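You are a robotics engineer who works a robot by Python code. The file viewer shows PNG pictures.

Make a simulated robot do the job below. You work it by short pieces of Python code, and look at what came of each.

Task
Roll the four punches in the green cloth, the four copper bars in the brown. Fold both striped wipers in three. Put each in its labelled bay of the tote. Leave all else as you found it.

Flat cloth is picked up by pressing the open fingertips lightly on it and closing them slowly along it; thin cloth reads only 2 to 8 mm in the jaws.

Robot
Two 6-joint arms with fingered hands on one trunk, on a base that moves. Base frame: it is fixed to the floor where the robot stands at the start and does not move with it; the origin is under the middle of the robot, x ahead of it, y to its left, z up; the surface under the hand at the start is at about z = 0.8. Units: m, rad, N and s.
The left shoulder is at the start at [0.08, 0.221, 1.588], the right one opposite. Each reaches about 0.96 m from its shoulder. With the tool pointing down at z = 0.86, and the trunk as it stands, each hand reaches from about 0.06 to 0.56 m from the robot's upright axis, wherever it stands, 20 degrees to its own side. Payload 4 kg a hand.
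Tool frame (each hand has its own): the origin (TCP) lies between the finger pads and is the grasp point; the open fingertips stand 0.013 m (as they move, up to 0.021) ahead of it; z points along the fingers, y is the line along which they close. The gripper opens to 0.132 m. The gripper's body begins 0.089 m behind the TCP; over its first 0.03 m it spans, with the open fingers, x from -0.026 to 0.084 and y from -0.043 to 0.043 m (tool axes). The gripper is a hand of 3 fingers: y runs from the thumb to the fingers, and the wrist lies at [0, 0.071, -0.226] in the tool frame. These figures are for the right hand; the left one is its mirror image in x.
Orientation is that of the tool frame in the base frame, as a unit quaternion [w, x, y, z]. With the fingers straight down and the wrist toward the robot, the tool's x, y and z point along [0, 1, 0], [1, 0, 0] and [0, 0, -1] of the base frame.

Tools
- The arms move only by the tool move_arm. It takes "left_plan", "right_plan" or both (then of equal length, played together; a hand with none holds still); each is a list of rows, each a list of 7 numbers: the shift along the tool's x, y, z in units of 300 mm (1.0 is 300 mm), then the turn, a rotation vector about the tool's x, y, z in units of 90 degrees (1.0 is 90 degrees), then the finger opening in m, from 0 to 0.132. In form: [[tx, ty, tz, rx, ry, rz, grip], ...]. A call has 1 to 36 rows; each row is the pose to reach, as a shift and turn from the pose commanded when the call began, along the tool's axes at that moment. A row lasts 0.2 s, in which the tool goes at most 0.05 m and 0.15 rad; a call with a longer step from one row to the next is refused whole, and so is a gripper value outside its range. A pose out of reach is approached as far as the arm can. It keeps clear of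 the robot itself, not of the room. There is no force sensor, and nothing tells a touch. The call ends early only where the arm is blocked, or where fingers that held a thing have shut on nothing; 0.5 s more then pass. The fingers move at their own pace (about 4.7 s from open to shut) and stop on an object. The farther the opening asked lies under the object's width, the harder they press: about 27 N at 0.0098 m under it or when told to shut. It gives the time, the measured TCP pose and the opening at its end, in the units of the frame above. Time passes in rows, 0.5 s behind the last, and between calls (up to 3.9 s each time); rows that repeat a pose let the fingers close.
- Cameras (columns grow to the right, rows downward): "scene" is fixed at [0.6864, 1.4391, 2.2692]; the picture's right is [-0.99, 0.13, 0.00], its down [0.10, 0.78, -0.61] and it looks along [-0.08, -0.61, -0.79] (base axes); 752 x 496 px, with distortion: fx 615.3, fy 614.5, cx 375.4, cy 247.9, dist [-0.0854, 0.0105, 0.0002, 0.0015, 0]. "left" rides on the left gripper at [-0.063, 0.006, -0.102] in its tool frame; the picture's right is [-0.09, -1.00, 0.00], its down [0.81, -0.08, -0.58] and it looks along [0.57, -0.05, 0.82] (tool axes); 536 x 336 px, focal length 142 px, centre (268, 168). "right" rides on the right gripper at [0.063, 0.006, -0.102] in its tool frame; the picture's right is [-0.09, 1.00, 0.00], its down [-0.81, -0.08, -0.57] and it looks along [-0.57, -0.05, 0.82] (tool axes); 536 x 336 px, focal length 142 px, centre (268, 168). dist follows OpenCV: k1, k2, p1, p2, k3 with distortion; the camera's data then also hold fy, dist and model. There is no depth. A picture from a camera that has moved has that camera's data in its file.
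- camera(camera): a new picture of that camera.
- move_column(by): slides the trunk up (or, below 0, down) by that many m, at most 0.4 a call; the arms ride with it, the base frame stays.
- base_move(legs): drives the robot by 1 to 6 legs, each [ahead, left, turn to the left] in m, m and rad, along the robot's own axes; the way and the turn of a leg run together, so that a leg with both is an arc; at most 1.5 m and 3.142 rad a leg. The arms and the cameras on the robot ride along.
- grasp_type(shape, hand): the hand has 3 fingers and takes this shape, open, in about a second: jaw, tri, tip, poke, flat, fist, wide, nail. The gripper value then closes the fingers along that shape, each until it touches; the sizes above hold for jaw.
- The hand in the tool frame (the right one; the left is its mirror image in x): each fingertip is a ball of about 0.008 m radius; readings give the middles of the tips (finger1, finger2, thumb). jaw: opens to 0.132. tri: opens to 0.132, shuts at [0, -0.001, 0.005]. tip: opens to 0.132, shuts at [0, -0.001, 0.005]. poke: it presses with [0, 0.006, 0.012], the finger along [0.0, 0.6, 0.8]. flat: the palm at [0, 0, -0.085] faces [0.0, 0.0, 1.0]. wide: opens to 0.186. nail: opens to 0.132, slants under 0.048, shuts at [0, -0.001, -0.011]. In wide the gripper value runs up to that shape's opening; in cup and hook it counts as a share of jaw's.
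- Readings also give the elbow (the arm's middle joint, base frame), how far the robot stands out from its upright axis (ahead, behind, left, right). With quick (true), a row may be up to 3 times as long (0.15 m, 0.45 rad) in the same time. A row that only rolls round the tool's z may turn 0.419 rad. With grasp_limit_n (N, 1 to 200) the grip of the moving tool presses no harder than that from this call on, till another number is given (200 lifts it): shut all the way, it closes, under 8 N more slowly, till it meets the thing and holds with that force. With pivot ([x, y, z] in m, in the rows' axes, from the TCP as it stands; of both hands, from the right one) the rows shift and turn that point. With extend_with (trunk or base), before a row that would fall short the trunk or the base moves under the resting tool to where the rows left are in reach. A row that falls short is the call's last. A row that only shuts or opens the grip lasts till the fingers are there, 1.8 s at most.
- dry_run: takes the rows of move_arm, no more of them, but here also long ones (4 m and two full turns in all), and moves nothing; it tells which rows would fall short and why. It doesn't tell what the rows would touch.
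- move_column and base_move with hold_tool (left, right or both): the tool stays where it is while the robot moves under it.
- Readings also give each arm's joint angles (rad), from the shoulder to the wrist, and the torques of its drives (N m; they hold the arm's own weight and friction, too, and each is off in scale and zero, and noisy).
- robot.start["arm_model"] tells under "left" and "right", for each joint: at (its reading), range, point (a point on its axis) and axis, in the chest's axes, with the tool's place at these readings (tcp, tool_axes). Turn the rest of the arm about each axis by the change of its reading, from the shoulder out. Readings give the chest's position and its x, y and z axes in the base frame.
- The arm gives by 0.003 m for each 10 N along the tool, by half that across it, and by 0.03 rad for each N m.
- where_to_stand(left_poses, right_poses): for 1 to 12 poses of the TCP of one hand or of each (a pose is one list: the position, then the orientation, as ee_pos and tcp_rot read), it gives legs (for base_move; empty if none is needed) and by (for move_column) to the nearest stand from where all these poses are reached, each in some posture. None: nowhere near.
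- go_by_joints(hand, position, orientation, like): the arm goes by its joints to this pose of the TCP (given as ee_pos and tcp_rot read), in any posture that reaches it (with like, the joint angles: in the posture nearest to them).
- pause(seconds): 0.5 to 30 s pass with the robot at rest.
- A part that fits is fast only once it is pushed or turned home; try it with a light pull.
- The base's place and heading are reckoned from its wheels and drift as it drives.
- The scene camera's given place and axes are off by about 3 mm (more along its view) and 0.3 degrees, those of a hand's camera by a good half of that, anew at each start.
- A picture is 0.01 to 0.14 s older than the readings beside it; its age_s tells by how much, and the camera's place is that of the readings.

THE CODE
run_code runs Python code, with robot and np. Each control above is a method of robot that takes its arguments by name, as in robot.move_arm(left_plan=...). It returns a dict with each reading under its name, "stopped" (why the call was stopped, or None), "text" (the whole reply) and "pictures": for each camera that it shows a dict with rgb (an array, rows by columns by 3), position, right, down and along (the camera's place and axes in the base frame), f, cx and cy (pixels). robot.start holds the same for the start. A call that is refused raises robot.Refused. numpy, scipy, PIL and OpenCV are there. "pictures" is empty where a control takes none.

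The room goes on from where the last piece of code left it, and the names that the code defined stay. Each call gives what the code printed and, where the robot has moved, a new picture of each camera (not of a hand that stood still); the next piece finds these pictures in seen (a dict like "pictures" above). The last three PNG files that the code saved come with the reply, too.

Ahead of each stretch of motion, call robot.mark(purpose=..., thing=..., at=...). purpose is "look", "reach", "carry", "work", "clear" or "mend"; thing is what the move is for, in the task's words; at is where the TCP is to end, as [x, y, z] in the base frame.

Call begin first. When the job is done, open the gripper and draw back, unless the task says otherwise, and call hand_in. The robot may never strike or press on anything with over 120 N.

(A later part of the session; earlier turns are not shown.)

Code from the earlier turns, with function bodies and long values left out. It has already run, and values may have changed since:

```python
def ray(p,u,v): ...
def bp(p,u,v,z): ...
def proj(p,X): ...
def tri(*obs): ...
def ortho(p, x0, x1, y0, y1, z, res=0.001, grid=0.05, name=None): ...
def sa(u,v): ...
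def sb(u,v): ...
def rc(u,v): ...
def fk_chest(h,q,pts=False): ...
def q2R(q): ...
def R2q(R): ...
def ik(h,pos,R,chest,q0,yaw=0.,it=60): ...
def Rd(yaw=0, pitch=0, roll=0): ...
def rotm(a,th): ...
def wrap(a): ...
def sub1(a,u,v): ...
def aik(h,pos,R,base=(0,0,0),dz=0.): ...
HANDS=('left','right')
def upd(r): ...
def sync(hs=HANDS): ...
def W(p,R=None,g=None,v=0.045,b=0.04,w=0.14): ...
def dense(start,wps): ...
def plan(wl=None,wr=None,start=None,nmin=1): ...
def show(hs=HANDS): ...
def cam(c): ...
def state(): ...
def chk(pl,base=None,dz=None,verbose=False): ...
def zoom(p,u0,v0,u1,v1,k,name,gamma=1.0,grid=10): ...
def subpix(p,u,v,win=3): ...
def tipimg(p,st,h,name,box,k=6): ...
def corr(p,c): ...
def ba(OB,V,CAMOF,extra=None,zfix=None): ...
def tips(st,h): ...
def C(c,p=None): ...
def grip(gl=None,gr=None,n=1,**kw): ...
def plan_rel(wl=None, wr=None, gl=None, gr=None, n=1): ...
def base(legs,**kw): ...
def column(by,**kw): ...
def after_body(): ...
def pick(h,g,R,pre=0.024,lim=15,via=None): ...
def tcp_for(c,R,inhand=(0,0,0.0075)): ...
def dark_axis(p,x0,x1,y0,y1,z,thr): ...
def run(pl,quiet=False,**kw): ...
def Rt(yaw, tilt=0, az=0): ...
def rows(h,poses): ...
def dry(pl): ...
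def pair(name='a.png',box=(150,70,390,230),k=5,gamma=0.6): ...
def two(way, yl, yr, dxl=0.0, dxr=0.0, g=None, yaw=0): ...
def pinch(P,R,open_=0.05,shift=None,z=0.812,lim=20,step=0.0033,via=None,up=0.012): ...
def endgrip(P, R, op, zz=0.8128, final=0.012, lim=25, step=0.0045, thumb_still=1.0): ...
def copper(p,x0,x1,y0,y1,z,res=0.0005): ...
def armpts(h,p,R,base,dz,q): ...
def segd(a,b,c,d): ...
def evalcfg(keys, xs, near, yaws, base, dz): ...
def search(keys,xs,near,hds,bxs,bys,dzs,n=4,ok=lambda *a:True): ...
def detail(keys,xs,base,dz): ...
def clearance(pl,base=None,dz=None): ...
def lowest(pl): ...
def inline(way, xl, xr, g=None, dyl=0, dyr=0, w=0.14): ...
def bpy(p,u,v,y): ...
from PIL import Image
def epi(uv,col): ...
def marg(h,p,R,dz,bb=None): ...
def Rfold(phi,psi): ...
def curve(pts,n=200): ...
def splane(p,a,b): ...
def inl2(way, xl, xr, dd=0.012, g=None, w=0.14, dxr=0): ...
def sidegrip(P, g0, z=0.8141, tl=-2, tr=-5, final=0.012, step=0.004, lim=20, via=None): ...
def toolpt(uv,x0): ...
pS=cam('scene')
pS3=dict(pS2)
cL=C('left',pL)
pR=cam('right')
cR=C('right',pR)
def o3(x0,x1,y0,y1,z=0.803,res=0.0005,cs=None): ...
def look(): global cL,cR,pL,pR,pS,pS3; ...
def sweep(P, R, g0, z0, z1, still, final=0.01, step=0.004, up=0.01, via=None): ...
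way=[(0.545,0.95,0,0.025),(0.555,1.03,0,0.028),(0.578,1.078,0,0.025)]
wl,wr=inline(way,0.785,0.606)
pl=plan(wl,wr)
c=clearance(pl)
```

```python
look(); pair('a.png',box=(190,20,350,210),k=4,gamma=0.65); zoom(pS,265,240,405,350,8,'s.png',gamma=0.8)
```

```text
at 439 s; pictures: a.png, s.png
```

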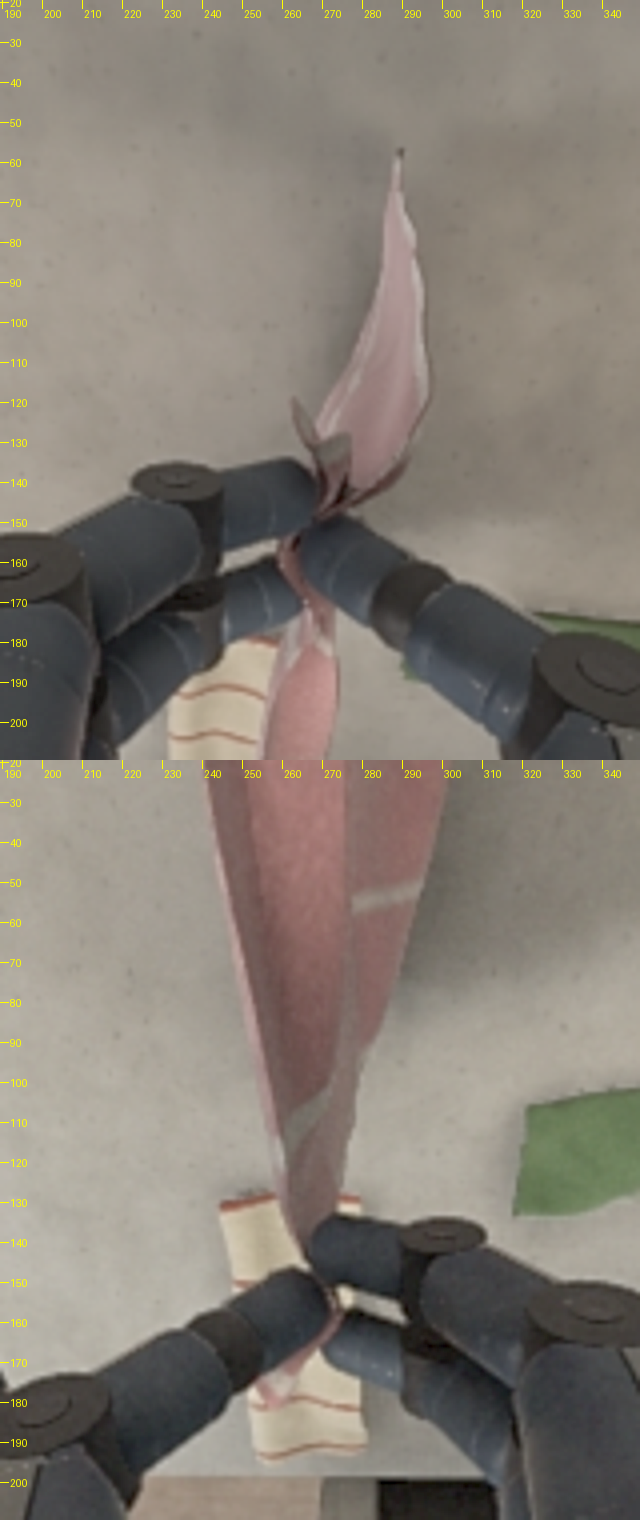

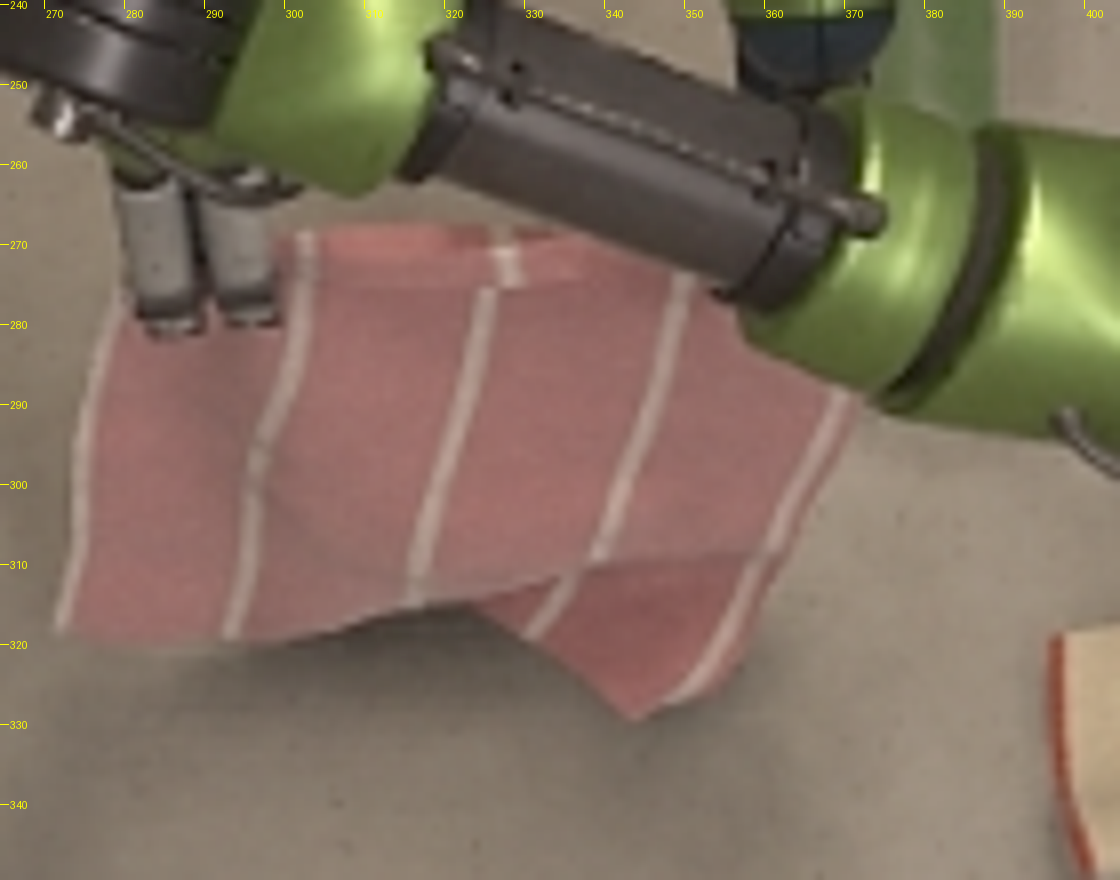

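```python
print('far bottom',tri((pS3,271.5,319),(cL,289.5,57)))
for uv in [(302.5,270),(293.5,319),(325.5,276),(316.5,315),(350,275),(339.5,309),(370,289),(361,308)]:
    print(uv,[np.round(bpy(pS3,*uv,y),3).tolist() for y in (0.55,0.565,0.578)])
print(bp(pS3,344,329.5,0.801),bp(pS3,353,325.5,0.801),bp(pS3,330,319.5,0.801))
Image.fromarray(pR['rgb']).resize((1608,1008),Image.LANCZOS).save('r.png')
```

```text
far bottom (array([0.8658, 0.5454, 0.8226]), [0.0002, 0.0002])
(302.5, 270) [[0.76, 0.55, 1.042], [0.759, 0.565, 1.062], [0.758, 0.578, 1.08]]
(293.5, 319) [[0.806, 0.55, 0.818], [0.804, 0.565, 0.843], [0.802, 0.578, 0.864]]
(325.5, 276) [[0.706, 0.55, 1.006], [0.705, 0.565, 1.028], [0.705, 0.578, 1.046]]
(316.5, 315) [[0.742, 0.55, 0.827], [0.741, 0.565, 0.851], [0.741, 0.578, 0.872]]
(350, 275) [[0.644, 0.55, 1.0], [0.645, 0.565, 1.021], [0.646, 0.578, 1.04]]
(339.5, 309) [[0.678, 0.55, 0.845], [0.678, 0.565, 0.869], [0.679, 0.578, 0.89]]
(370, 289) [[0.594, 0.55, 0.928], [0.596, 0.565, 0.95], [0.597, 0.578, 0.97]]
(361, 308) [[0.62, 0.55, 0.839], [0.621, 0.565, 0.863], [0.622, 0.578, 0.884]]
[0.6714 0.5894 0.801 ] [0.6457 0.5799 0.801 ] [0.7069 0.5531 0.801 ]
at 439 s; pictures: r.png
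```

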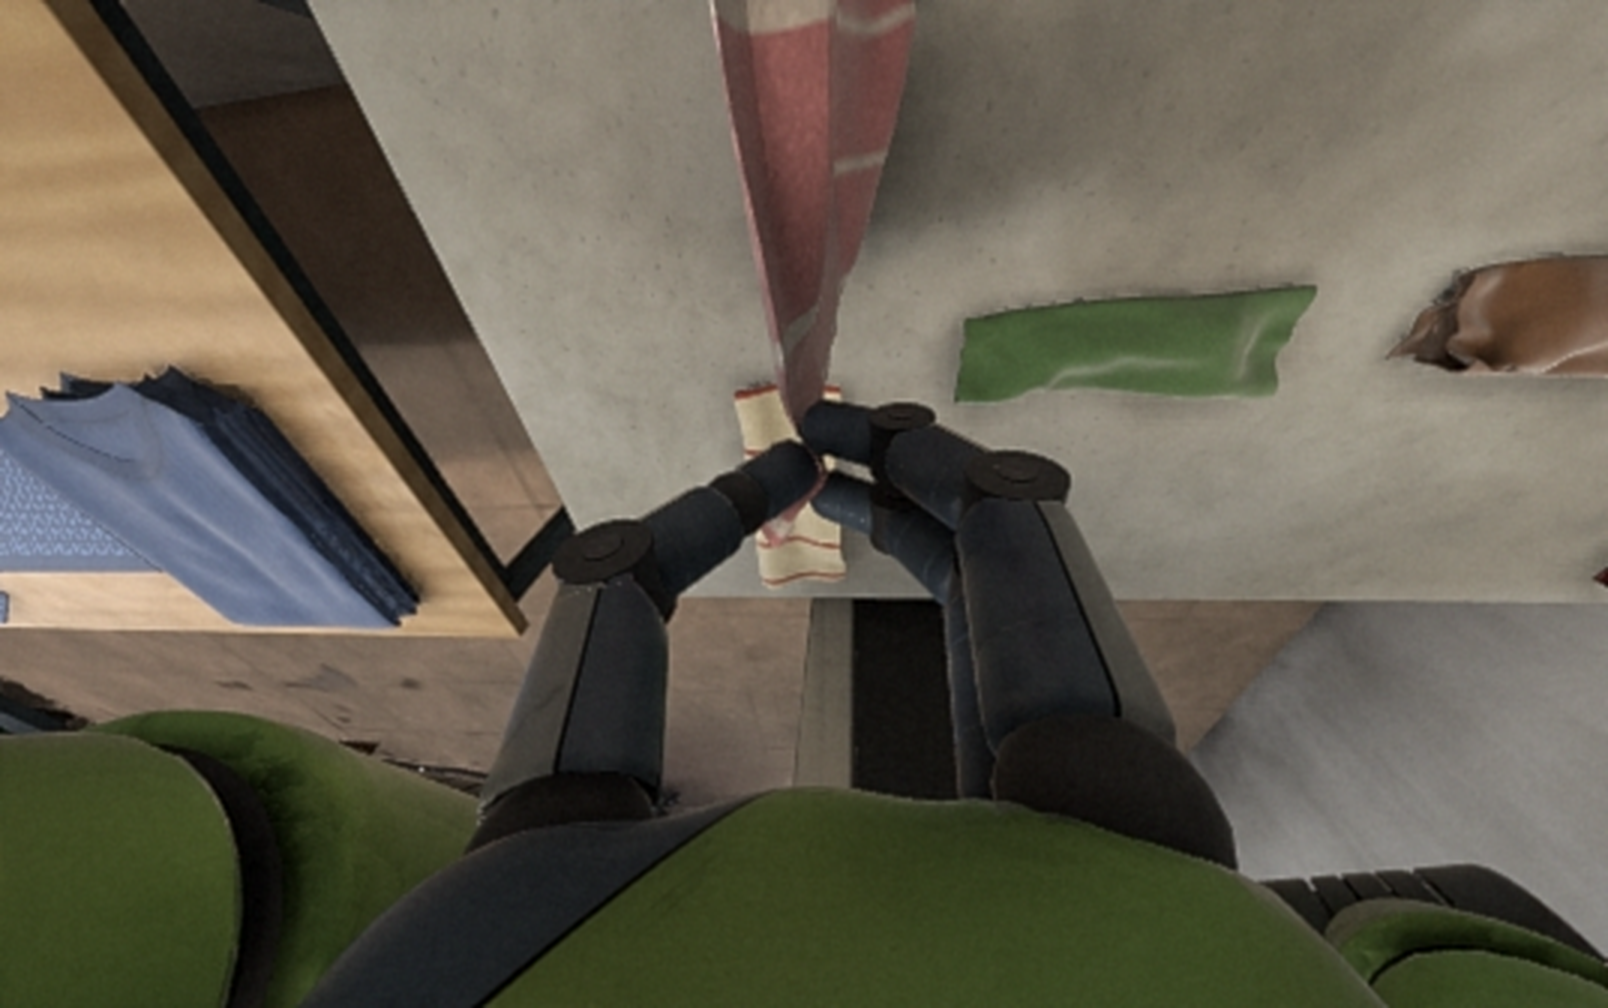

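```python
def pr(wayl,wayr,xl=0.785,xr=0.606,g=None):
    f=lambda way,x,yaw:[W([x+(q[4] if len(q)>4 else 0),q[0],q[1]],Rt(yaw,q[2],90),g,v=q[3],b=0.02) for q in way]
    return f(wayl,xl,90),f(wayr,xr,-90)
for tl,tr in ((0,12),(-5,15),(-8,20),(0,20),(0,25)):
    wl,wr=pr([(0.575,1.085,tl,0.02)],[(0.575,1.122,tr,0.02)])
    pl=plan(wl,wr); print(tl,tr); chk(pl); _=clearance(pl)
    st={h:pl[h][-1] for h in HANDS}
    wl,wr=pr([(0.578,1.070,tl,0.02),(0.699,0.958,tl,0.022)],[(0.578,1.107,tr,0.02),(0.699,0.996,tr,0.022)])
    pl=plan(wl,wr,start=st); chk(pl); _=clearance(pl)
```

```text
0 12
left N 3 min margin 0.16 at 2 max joint step 0.01 end q [-0.2   0.3   0.    1.8   0.71 -1.85  2.07]
right N 3 min margin 0.29 at 2 max joint step 0.05 end q [-0.53 -0.02  0.    2.28  0.75 -1.65  2.41]
arm-arm clearance min 0.018 at 2
left N 9 min margin 0.18 at 0 max joint step 0.05 end q [ 0.07  0.2   0.    1.56  0.71 -1.76  1.64]
right N 9 min margin 0.32 at 0 max joint step 0.07 end q [-0.81  0.05  0.    1.8   0.63 -1.18  2.34]
arm-arm clearance min 0.013 at 4
-5 15
left N 4 min margin 0.17 at 0 max joint step 0.03 end q [-0.16  0.29  0.    1.8   0.81 -1.82  2.05]
right N 4 min margin 0.28 at 3 max joint step 0.06 end q [-0.5  -0.05  0.    2.28  0.8  -1.61  2.38]
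arm-arm clearance min 0.025 at 0
left N 9 min margin 0.21 at 0 max joint step 0.05 end q [ 0.11  0.2   0.    1.53  0.8  -1.77  1.61]
right N 9 min margin 0.32 at 0 max joint step 0.07 end q [-0.79  0.03  0.    1.8   0.69 -1.15  2.3 ]
arm-arm clearance min 0.022 at 6
-8 20
left N 4 min margin 0.17 at 0 max joint step 0.05 end q [-0.14  0.28  0.    1.79  0.86 -1.81  2.04]
right N 4 min margin 0.28 at 3 max joint step 0.09 end q [-0.46 -0.09  0.    2.28  0.89 -1.55  2.33]
arm-arm clearance min 0.027 at 0
left N 9 min margin 0.22 at 0 max joint step 0.06 end q [ 0.14  0.21  0.    1.51  0.85 -1.77  1.59]
right N 9 min margin 0.32 at 0 max joint step 0.06 end q [-0.76 -0.01  0.    1.81  0.79 -1.09  2.22]
arm-arm clearance min 0.032 at 7
0 20
left N 4 min margin 0.16 at 3 max joint step 0.01 end q [-0.2   0.3   0.    1.8   0.71 -1.85  2.07]
right N 4 min margin 0.28 at 3 max joint step 0.09 end q [-0.46 -0.09  0.    2.28  0.89 -1.55  2.33]
arm-arm clearance min 0.024 at 3
left N 9 min margin 0.18 at 0 max joint step 0.05 end q [ 0.07  0.2   0.    1.56  0.71 -1.76  1.64]
right N 9 min margin 0.32 at 0 max joint step 0.06 end q [-0.76 -0.01  0.    1.81  0.79 -1.09  2.22]
arm-arm clearance min 0.022 at 5
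0 25
left N 5 min margin 0.16 at 4 max joint step 0.00 end q [-0.2   0.3   0.    1.8   0.71 -1.85  2.07]
right N 5 min margin 0.29 at 4 max joint step 0.11 end q [-0.41 -0.12  0.    2.27  0.99 -1.5   2.27]
arm-arm clearance min 0.025 at 0
left N 9 min margin 0.18 at 0 max joint step 0.05 end q [ 0.07  0.2   0.    1.56  0.71 -1.76  1.64]
right N 9 min margin 0.32 at 0 max joint step 0.06 end q [-0.72 -0.04  0.    1.81  0.91 -1.04  2.12]
arm-arm clearance min 0.028 at 6
at 439 s; pictures: none, as the robot has not moved
```

```python
wl,wr=pr([(0.562,1.087,-8,0.012)],[(0.562,1.125,18,0.012)])
pl=plan(wl,wr); c=clearance(pl); assert min(c)>0.023 and dry(pl)
robot.mark(purpose='work',thing='pink striped wiper',at=[0.606,0.562,1.125])
run(pl); look()
```

```text
arm-arm clearance min 0.027 at 0
dry 5 ['every row is in reach']
rows 5
left pos [0.7851, 0.5614, 1.087] err mm [ 0.1 -0.6  0. ] rot err [0.5 0.2 0.1] grip 0.0051 q [-0.164, 0.288, 0.0, 1.794, 0.843, -1.798, 2.061] tips [[-0.013, 0.0065, 0.0038], [0.0119, 0.0069, 0.0038], [0.0003, -0.0051, 0.0013]] tq [0.82, 14.59, -0.2, 5.93, 0.4, 0.6, 0.03]
right pos [0.6064, 0.5619, 1.1243] err mm [ 0.4 -0.1 -0.7] rot err [ 0.1  0.2 -0.1] grip 0.0048 q [-0.442, -0.077, 0.0, 2.299, 0.876, -1.604, 2.342] tips [[0.0121, 0.0086, 0.0046], [-0.0124, 0.0067, 0.0036], [-0.0002, -0.0053, 0.0012]] tq [0.72, 6.08, -3.12, 6.47, 0.43, 0.33, -0.04]
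t 440.2 base [0.2499, 0.5162, -0.001] chest [0.2526, 0.5155, 1.5171] stopped None
at 440 s; pictures: scene, right, left
```

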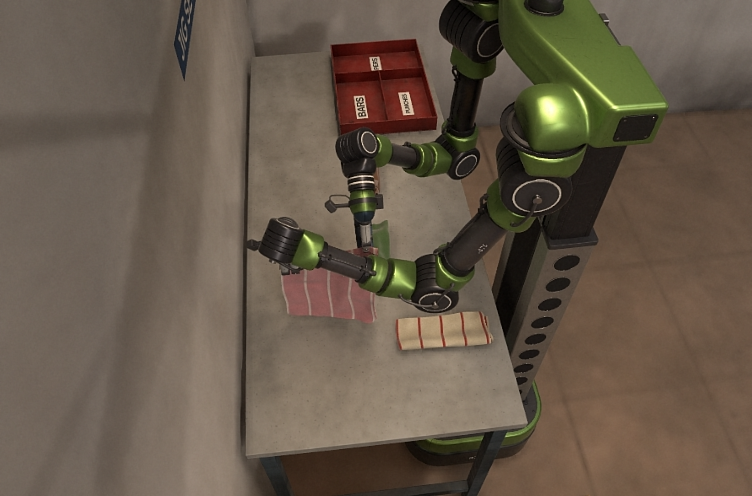

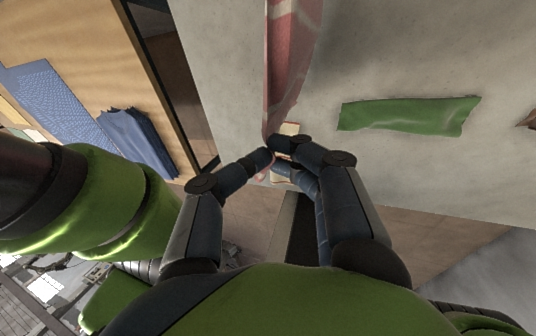

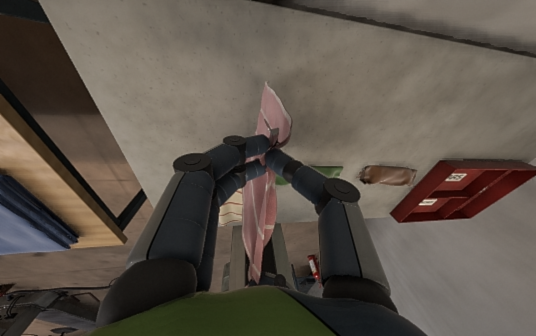

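```python
look(); pair('a.png',box=(190,20,350,210),k=4,gamma=0.65); zoom(pS,265,230,405,340,8,'s.png',gamma=0.8)
```

```text
at 441 s; pictures: a.png, s.png
```

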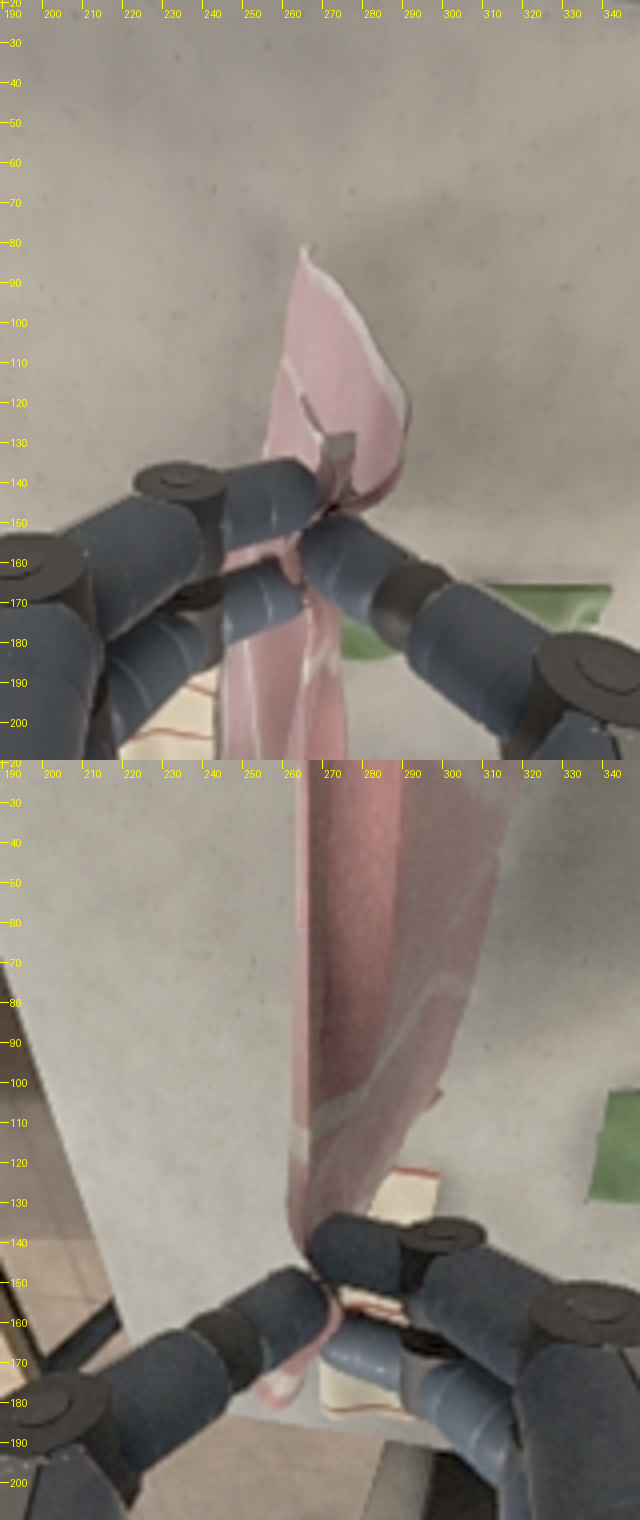

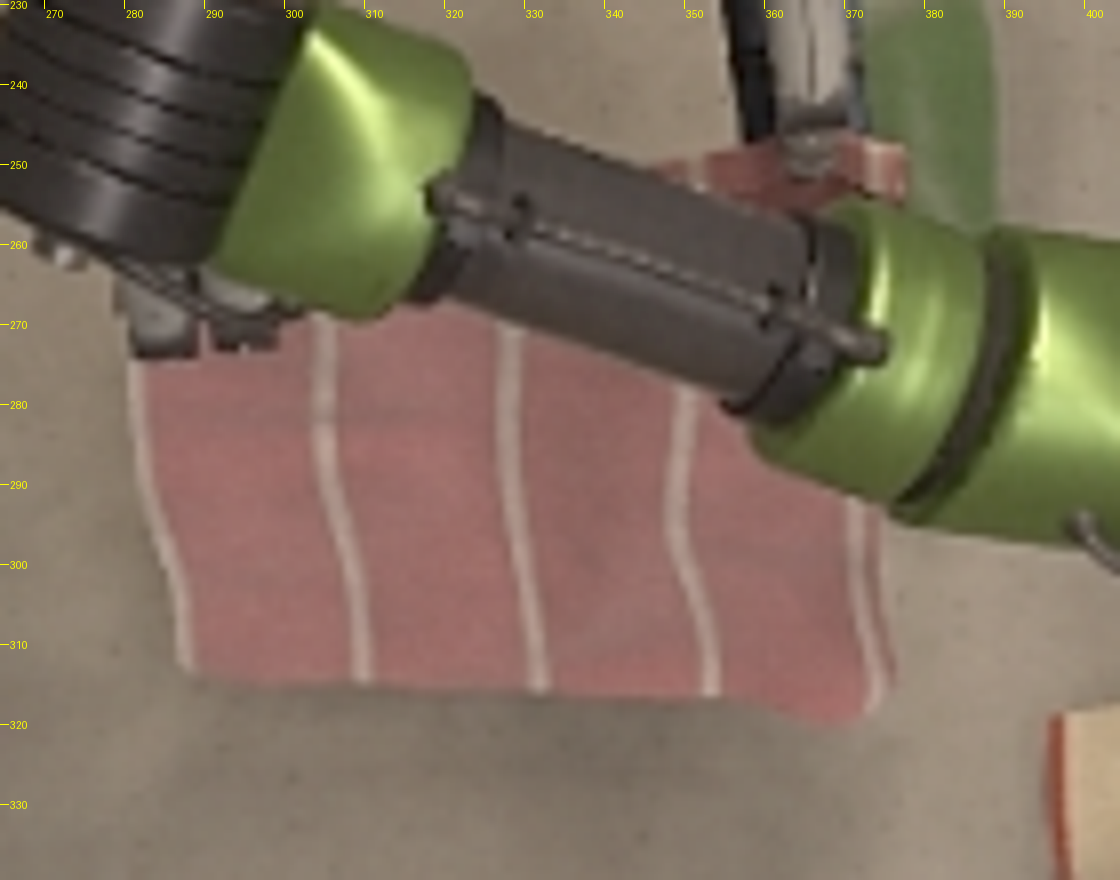

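```python
print('far bottom',tri((pS3,287.5,313.5),(cL,265.5,81)))
print('near',tri((pS3,376,315),(cR,299.5,103)),tri((pS3,369,320),(cR,299.5,103)))
for uv in [(305,272),(310,314.5),(328,272),(332,316),(350,279),(353.5,316),(371,293),(375,316),(369,320)]:
    print(uv,[np.round(bpy(pS3,*uv,y),3).tolist() for y in (0.55,0.56,0.57)])
zoom(pS,345,295,385,330,22,'s.png',gamma=0.8,grid=5)
zoom(pR,270,50,330,130,11,'r.png',gamma=0.8,grid=5)
```

```text
far bottom (array([0.8207, 0.5362, 0.8279]), [0.0001, 0.0001])
near (array([0.5837, 0.5757, 0.8354]), [0.0023, 0.0023]) (array([0.5927, 0.5791, 0.8247]), [0.009, 0.009])
(305, 272) [[0.755, 0.55, 1.032], [0.754, 0.56, 1.046], [0.753, 0.57, 1.06]]
(310, 314.5) [[0.759, 0.55, 0.833], [0.759, 0.56, 0.849], [0.758, 0.57, 0.865]]
(328, 272) [[0.698, 0.55, 1.022], [0.698, 0.56, 1.036], [0.698, 0.57, 1.05]]
(332, 316) [[0.7, 0.55, 0.813], [0.7, 0.56, 0.83], [0.7, 0.57, 0.846]]
(350, 279) [[0.645, 0.55, 0.982], [0.645, 0.56, 0.997], [0.646, 0.57, 1.011]]
(353.5, 316) [[0.641, 0.55, 0.801], [0.642, 0.56, 0.818], [0.642, 0.57, 0.834]]
(371, 293) [[0.592, 0.55, 0.908], [0.593, 0.56, 0.923], [0.594, 0.57, 0.939]]
(375, 316) [[0.581, 0.55, 0.789], [0.582, 0.56, 0.806], [0.584, 0.57, 0.822]]
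(369, 320) [[0.598, 0.55, 0.771], [0.599, 0.56, 0.788], [0.6, 0.57, 0.805]]
at 441 s; pictures: s.png, r.png
```

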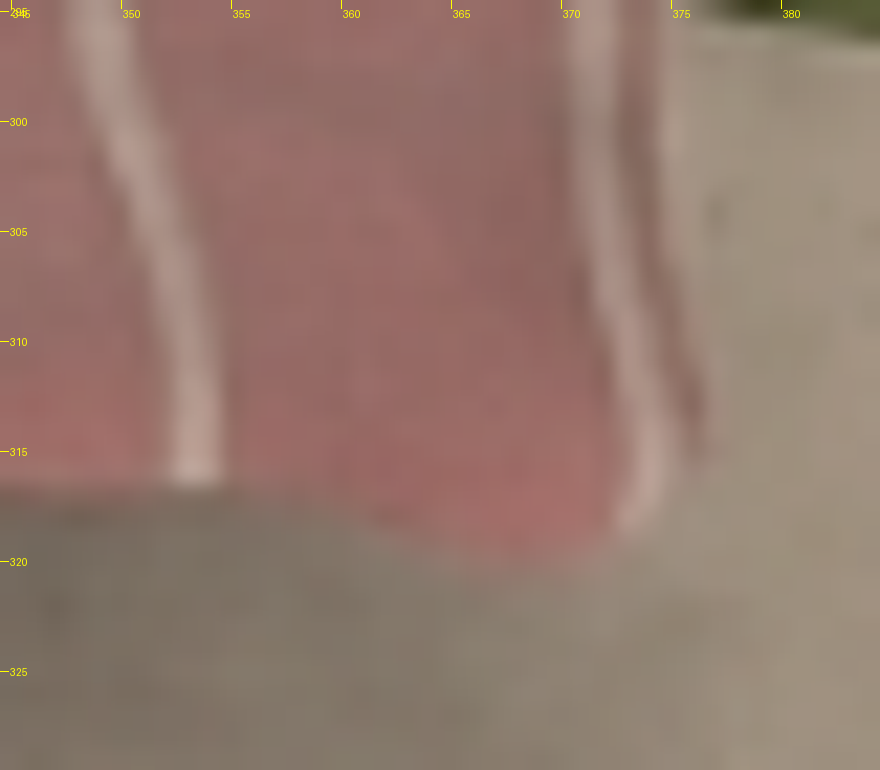

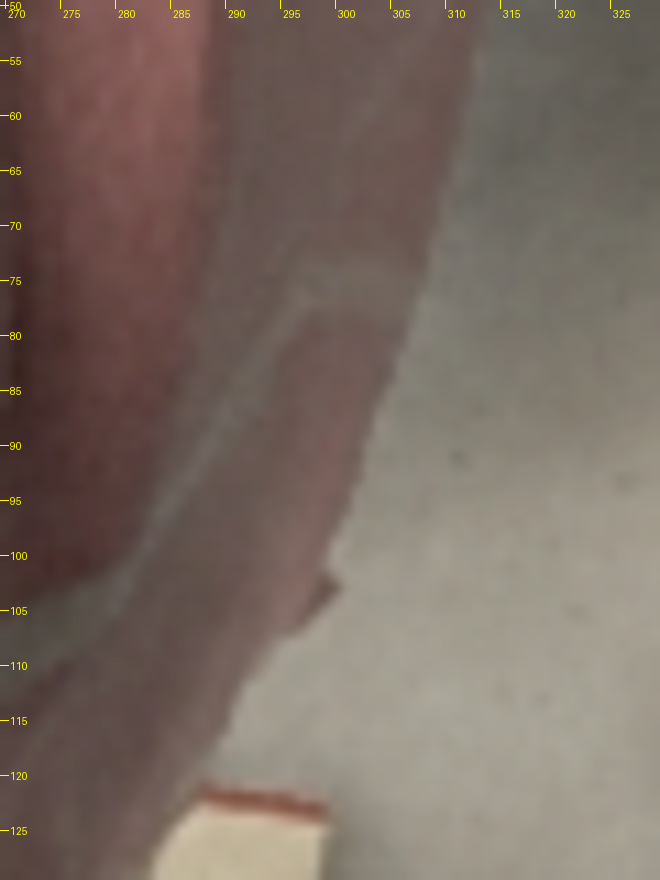

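```python
wl,wr=pr([(0.566,1.066,-8,0.015),(0.612,1.040,-8,0.018),(0.690,0.955,-8,0.022)],[(0.566,1.104,18,0.015),(0.612,1.078,19,0.018),(0.690,0.993,20,0.022)])
pl=plan(wl,wr); c=clearance(pl); assert min(c)>0.023 and dry(pl)
robot.mark(purpose='work',thing='pink striped wiper',at=[0.785,0.69,0.955])
run(pl); look(); o3(0.52,0.86,0.52,0.76,z=0.802)
```

```text
arm-arm clearance min 0.034 at 7
dry 10 ['every row is in reach']
rows 10
left pos [0.7845, 0.6907, 0.9549] err mm [-0.5  0.7 -0.1] rot err [0.4 0.2 0.1] grip 0.0048 q [0.119, 0.202, 0.0, 1.518, 0.843, -1.758, 1.606] tips [[-0.013, 0.0065, 0.0038], [0.0119, 0.0069, 0.0038], [0.0002, -0.0067, 0.0009]] tq [0.27, 12.02, -0.44, 6.84, 0.4, 0.45, -0.05]
right pos [0.6052, 0.6904, 0.9924] err mm [-0.8  0.4 -0.6] rot err [-0.4  0.6  0.1] grip 0.0048 q [-0.742, -0.017, 0.0, 1.815, 0.799, -1.103, 2.21] tips [[0.0121, 0.0086, 0.0046], [-0.0124, 0.0067, 0.0036], [-0.0002, -0.0053, 0.0012]] tq [0.5, 8.21, -3.06, 7.09, 0.52, 0.19, -0.05]
t 443.5 base [0.2499, 0.5162, -0.001] chest [0.2528, 0.5168, 1.5171] stopped None
at 444 s; pictures: scene, right, left, o.png
```

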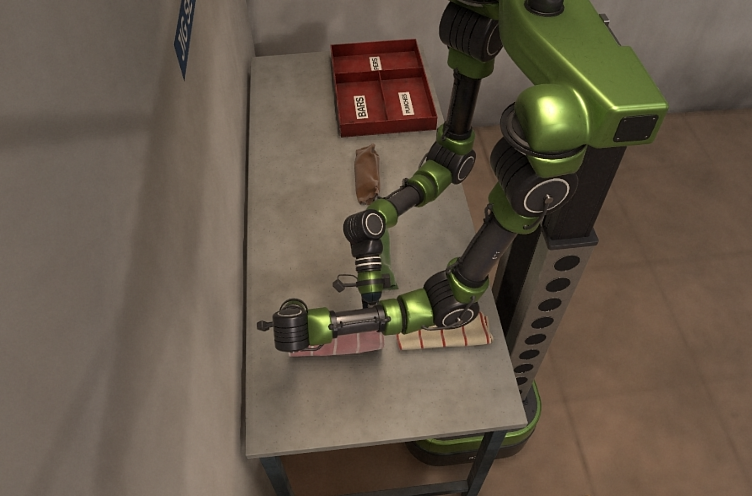

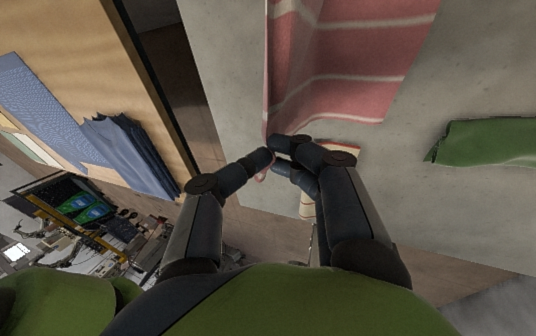

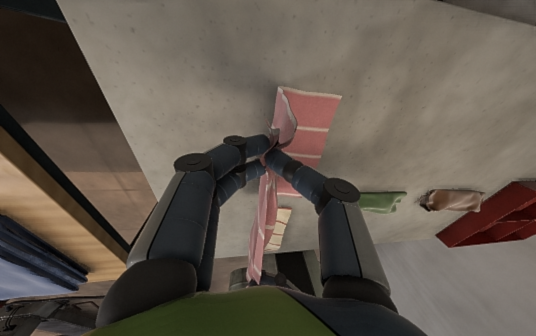

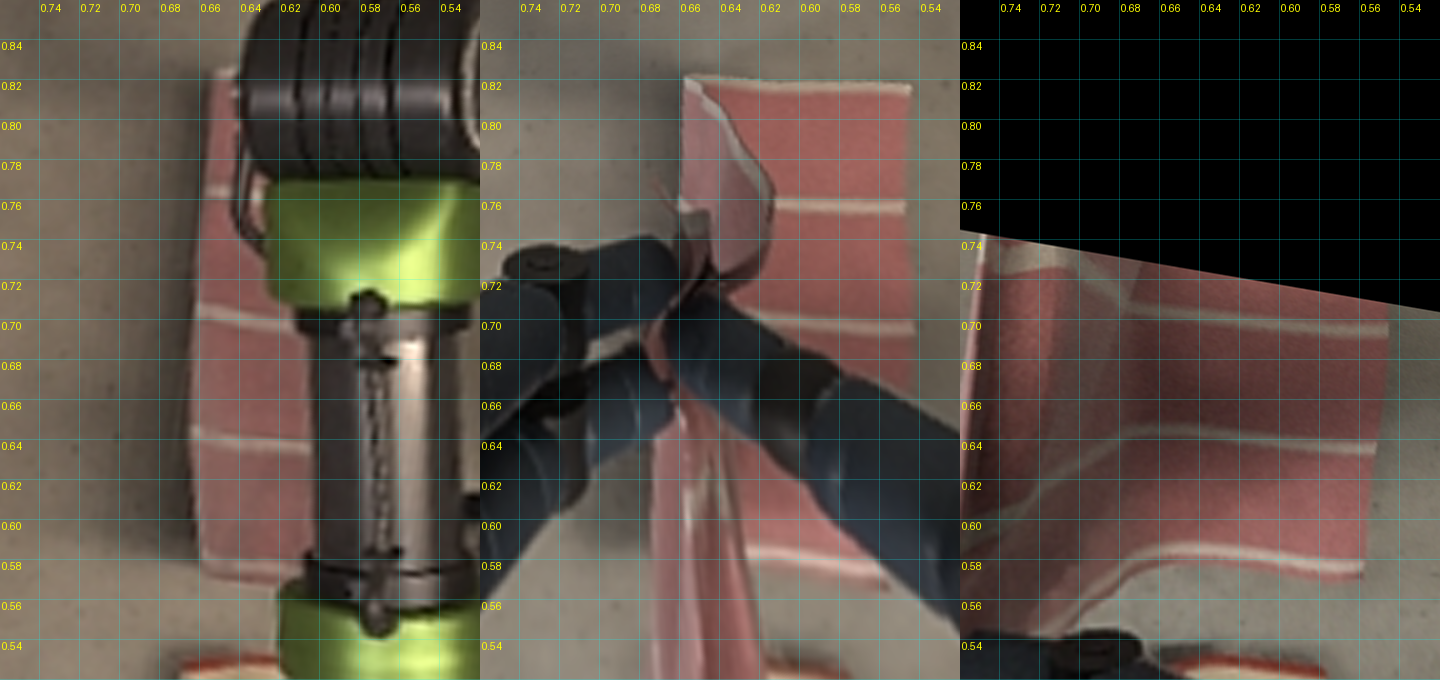

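```python
for tl,tr in ((-25,-15),(-28,-5),(-30,0),(-25,5)):
    wl,wr=pr([(0.648,0.951,-6,0.02),(0.548,0.858,0,0.02),(0.566,0.838,tl*0.6,0.012),(0.590,0.828,tl,0.012)],
             [(0.650,0.989,18,0.02),(0.552,0.896,8,0.02),(0.590,0.853,(8+tr)/2,0.02),(0.630,0.828,tr,0.02)])
    pl=plan(wl,wr); print(tl,tr); chk(pl); print(np.round(clearance(pl),3)); lowest(pl)
print([ (np.round(a[0][1:],3).tolist(),np.round(b_[0][1:],3).tolist()) for a,b_ in zip(pl['left'],pl['right'])])
```

```text
-25 -15
left N 15 min margin 0.28 at 0 max joint step 0.12 end q [ 0.02  0.32  0.    0.84  1.16 -1.42  1.19]
right N 15 min margin 0.66 at 14 max joint step 0.11 end q [-0.87  0.14  0.    1.28  0.31 -1.1   2.34]
arm-arm clearance min 0.035 at 14
[0.039 0.043 0.049 0.055 0.06  0.058 0.056 0.055 0.051 0.047 0.046 0.045 0.044 0.043 0.035]
left [0.94  0.929 0.904 0.878 0.853 0.833 0.819 0.812]
right [0.976 0.964 0.938 0.912 0.883 0.854 0.829 0.813]
-28 -5
left N 15 min margin 0.28 at 0 max joint step 0.13 end q [ 0.04  0.35  0.    0.77  1.2  -1.44  1.13]
right N 15 min margin 0.69 at 2 max joint step 0.08 end q [-0.8   0.06  0.    1.37  0.49 -1.02  2.2 ]
arm-arm clearance min 0.038 at 0
[0.038 0.042 0.047 0.053 0.059 0.057 0.056 0.054 0.052 0.049 0.049 0.05  0.049 0.048 0.047]
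left [0.94  0.928 0.903 0.877 0.851 0.833 0.819 0.812]
right [0.976 0.965 0.939 0.914 0.887 0.856 0.831 0.814]
-30 0
left N 15 min margin 0.28 at 0 max joint step 0.13 end q [ 0.06  0.36  0.    0.73  1.23 -1.46  1.1 ]
right N 15 min margin 0.69 at 2 max joint step 0.07 end q [-0.76  0.03  0.    1.39  0.59 -0.98  2.11]
arm-arm clearance min 0.038 at 0
[0.038 0.042 0.047 0.052 0.058 0.057 0.055 0.054 0.051 0.05  0.051 0.052 0.051 0.05  0.049]
left [0.94  0.928 0.902 0.876 0.849 0.832 0.819 0.812]
right [0.976 0.965 0.939 0.914 0.887 0.855 0.831 0.815]
-25 5
left N 15 min margin 0.28 at 0 max joint step 0.12 end q [ 0.02  0.32  0.    0.84  1.16 -1.42  1.19]
right N 15 min margin 0.69 at 2 max joint step 0.07 end q [-0.72 -0.01  0.    1.41  0.71 -0.95  2.01]
arm-arm clearance min 0.038 at 0
[0.038 0.042 0.047 0.053 0.059 0.058 0.056 0.054 0.052 0.049 0.05  0.05  0.05  0.049 0.048]
left [0.94  0.929 0.904 0.878 0.853 0.833 0.819 0.812]
right [0.976 0.965 0.939 0.914 0.887 0.855 0.831 0.814]
[([0.675, 0.954], [0.676, 0.992]), ([0.657, 0.951], [0.657, 0.988]), ([0.64, 0.943], [0.641, 0.98]), ([0.626, 0.93], [0.627, 0.967]), ([0.612, 0.917], [0.613, 0.954]), ([0.598, 0.905], [0.599, 0.941]), ([0.584, 0.892], [0.586, 0.928]), ([0.57, 0.879], [0.572, 0.915]), ([0.557, 0.866], [0.56, 0.901]), ([0.553, 0.855], [0.563, 0.883]), ([0.558, 0.847], [0.576, 0.869]), ([0.565, 0.84], [0.589, 0.856]), ([0.575, 0.835], [0.604, 0.845]), ([0.585, 0.83], [0.62, 0.835]), ([0.59, 0.828], [0.63, 0.828])]
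at 444 s; pictures: none, as the robot has not moved
```

```python
wl,wr=pr([(0.648,0.951,-6,0.02),(0.548,0.858,0,0.02)],[(0.650,0.989,18,0.02),(0.552,0.896,8,0.02)])
pl=plan(wl,wr); c=clearance(pl); assert min(c)>0.023 and dry(pl)
robot.mark(purpose='work',thing='pink striped wiper',at=[0.785,0.548,0.858])
run(pl); look(); o3(0.52,0.86,0.48,0.72,z=0.806)
```

```text
arm-arm clearance min 0.038 at 0
dry 10 ['every row is in reach']
rows 10
left pos [0.7852, 0.5485, 0.858] err mm [0.2 0.5 0. ] rot err [ 0.3 -0.   0. ] grip 0.0048 q [-0.255, 0.262, 0.0, 1.185, 0.693, -1.312, 1.686] tips [[-0.013, 0.0065, 0.0038], [0.0119, 0.0069, 0.0038], [0.0002, -0.0067, 0.0009]] tq [0.17, 13.62, -0.3, 6.74, 0.39, 0.69, -0.14]
right pos [0.6047, 0.552, 0.895] err mm [-1.3  0.  -1. ] rot err [ 0.3  0.5 -0.1] grip 0.0048 q [-0.515, -0.173, 0.0, 1.759, 0.77, -1.211, 1.95] tips [[0.0121, 0.0086, 0.0046], [-0.0124, 0.0067, 0.0036], [-0.0002, -0.0053, 0.0012]] tq [1.27, 4.25, -2.96, 6.85, 0.4, -0.51, 0.03]
t 446.4 base [0.2499, 0.5162, -0.001] chest [0.2524, 0.5152, 1.5171] stopped None
at 446 s; pictures: scene, right, left, o.png
```

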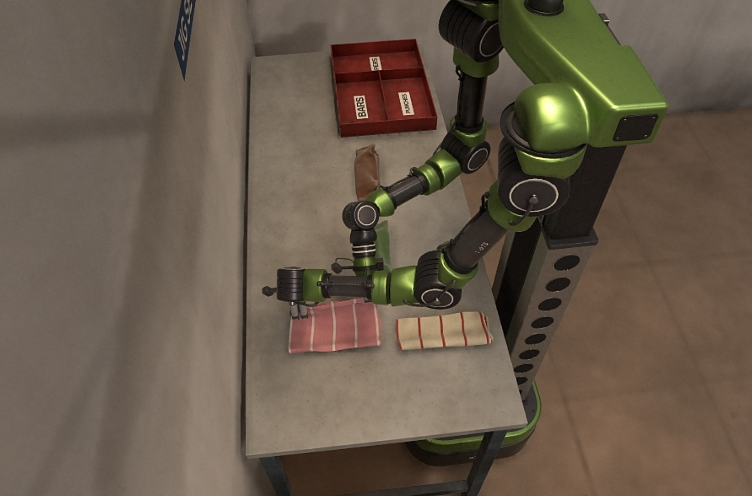

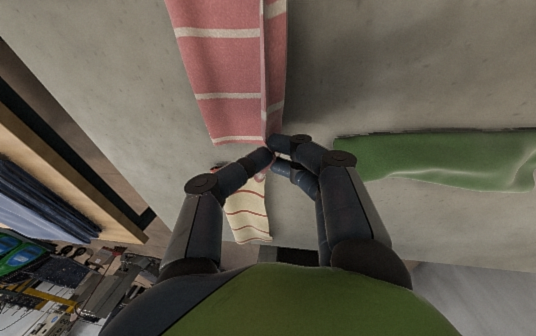

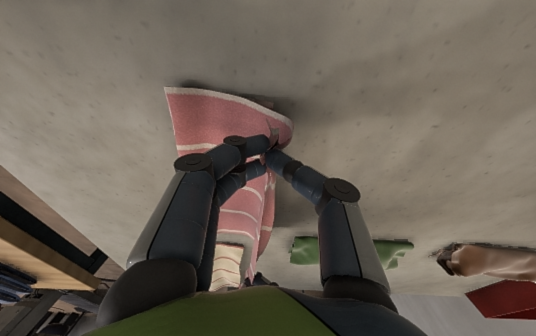

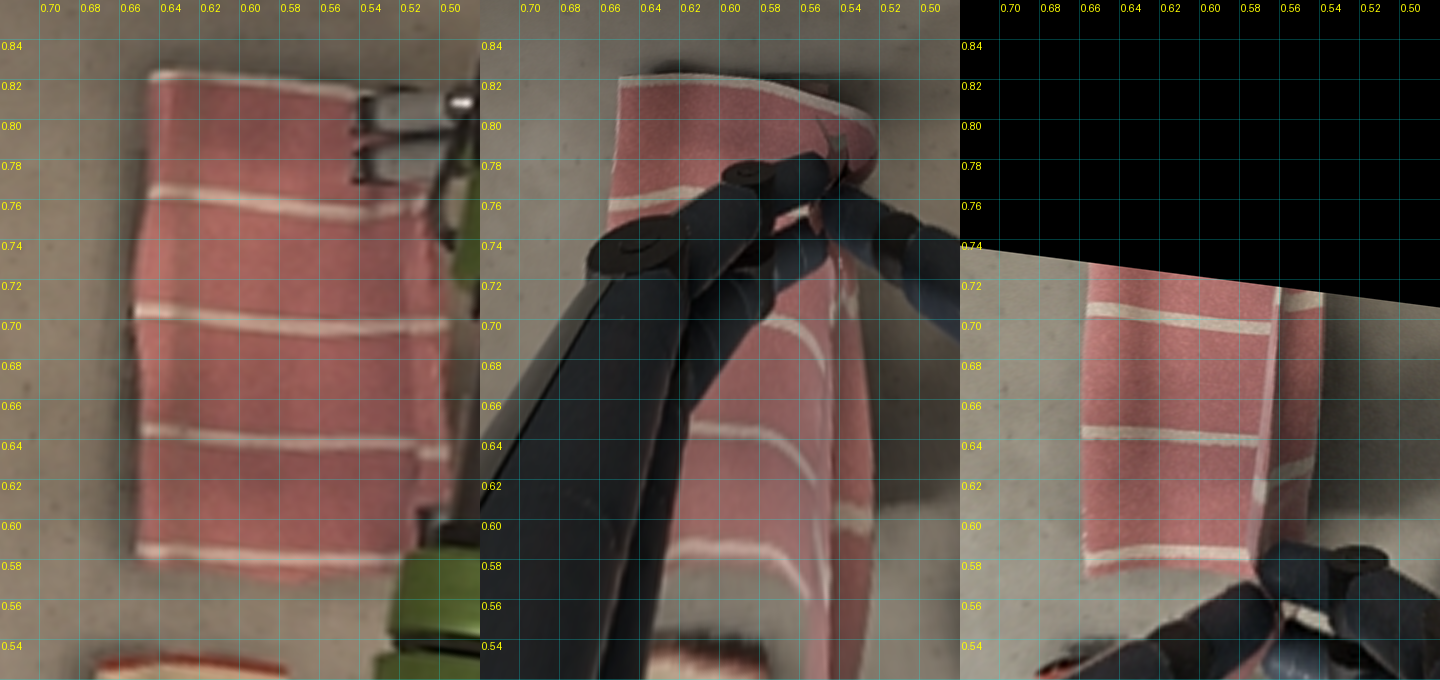

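```python
wl,wr=pr([(0.570,0.846,-13,0.012),(0.594,0.829,-26,0.012)],[(0.595,0.868,-3,0.02),(0.632,0.829,-14,0.02)])
pl=plan(wl,wr); c=clearance(pl); lowest(pl); assert min(c)>0.023 and dry(pl)
robot.mark(purpose='work',thing='pink striped wiper',at=[0.785,0.594,0.829])
run(pl); look(); o3(0.52,0.86,0.48,0.72,z=0.808); pair('a.png',box=(170,60,370,240),k=4,gamma=0.7)
```

```text
arm-arm clearance min 0.042 at 5
left [0.842 0.83  0.817]
right [0.875 0.852 0.823]
dry 6 ['every row is in reach']
rows 6
left pos [0.7847, 0.5957, 0.8282] err mm [-0.3  1.7 -0.8] rot err [-0.   0.   0.1] grip 0.0045 q [0.047, 0.323, 0.0, 0.836, 1.168, -1.443, 1.171] tips [[-0.013, 0.0065, 0.0038], [0.0119, 0.0069, 0.0038], [-0.0002, -0.0071, 0.002]] tq [0.66, 14.97, -0.29, 5.84, 1.12, -0.02, -0.15]
right pos [0.6049, 0.633, 0.8278] err mm [-1.1  1.  -1.2] rot err [-0.1  0.3 -0.3] grip 0.0048 q [-0.869, 0.141, 0.0, 1.286, 0.325, -1.093, 2.342] tips [[0.0121, 0.0086, 0.0046], [-0.0124, 0.0067, 0.0036], [-0.0002, -0.0053, 0.0012]] tq [0.13, 11.15, -2.83, 5.91, 0.3, -0.14, 0.1]
t 448.2 base [0.25, 0.5162, -0.001] chest [0.2532, 0.5173, 1.5171] stopped None
at 448 s; pictures: scene, right, left, o.png, a.png
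```

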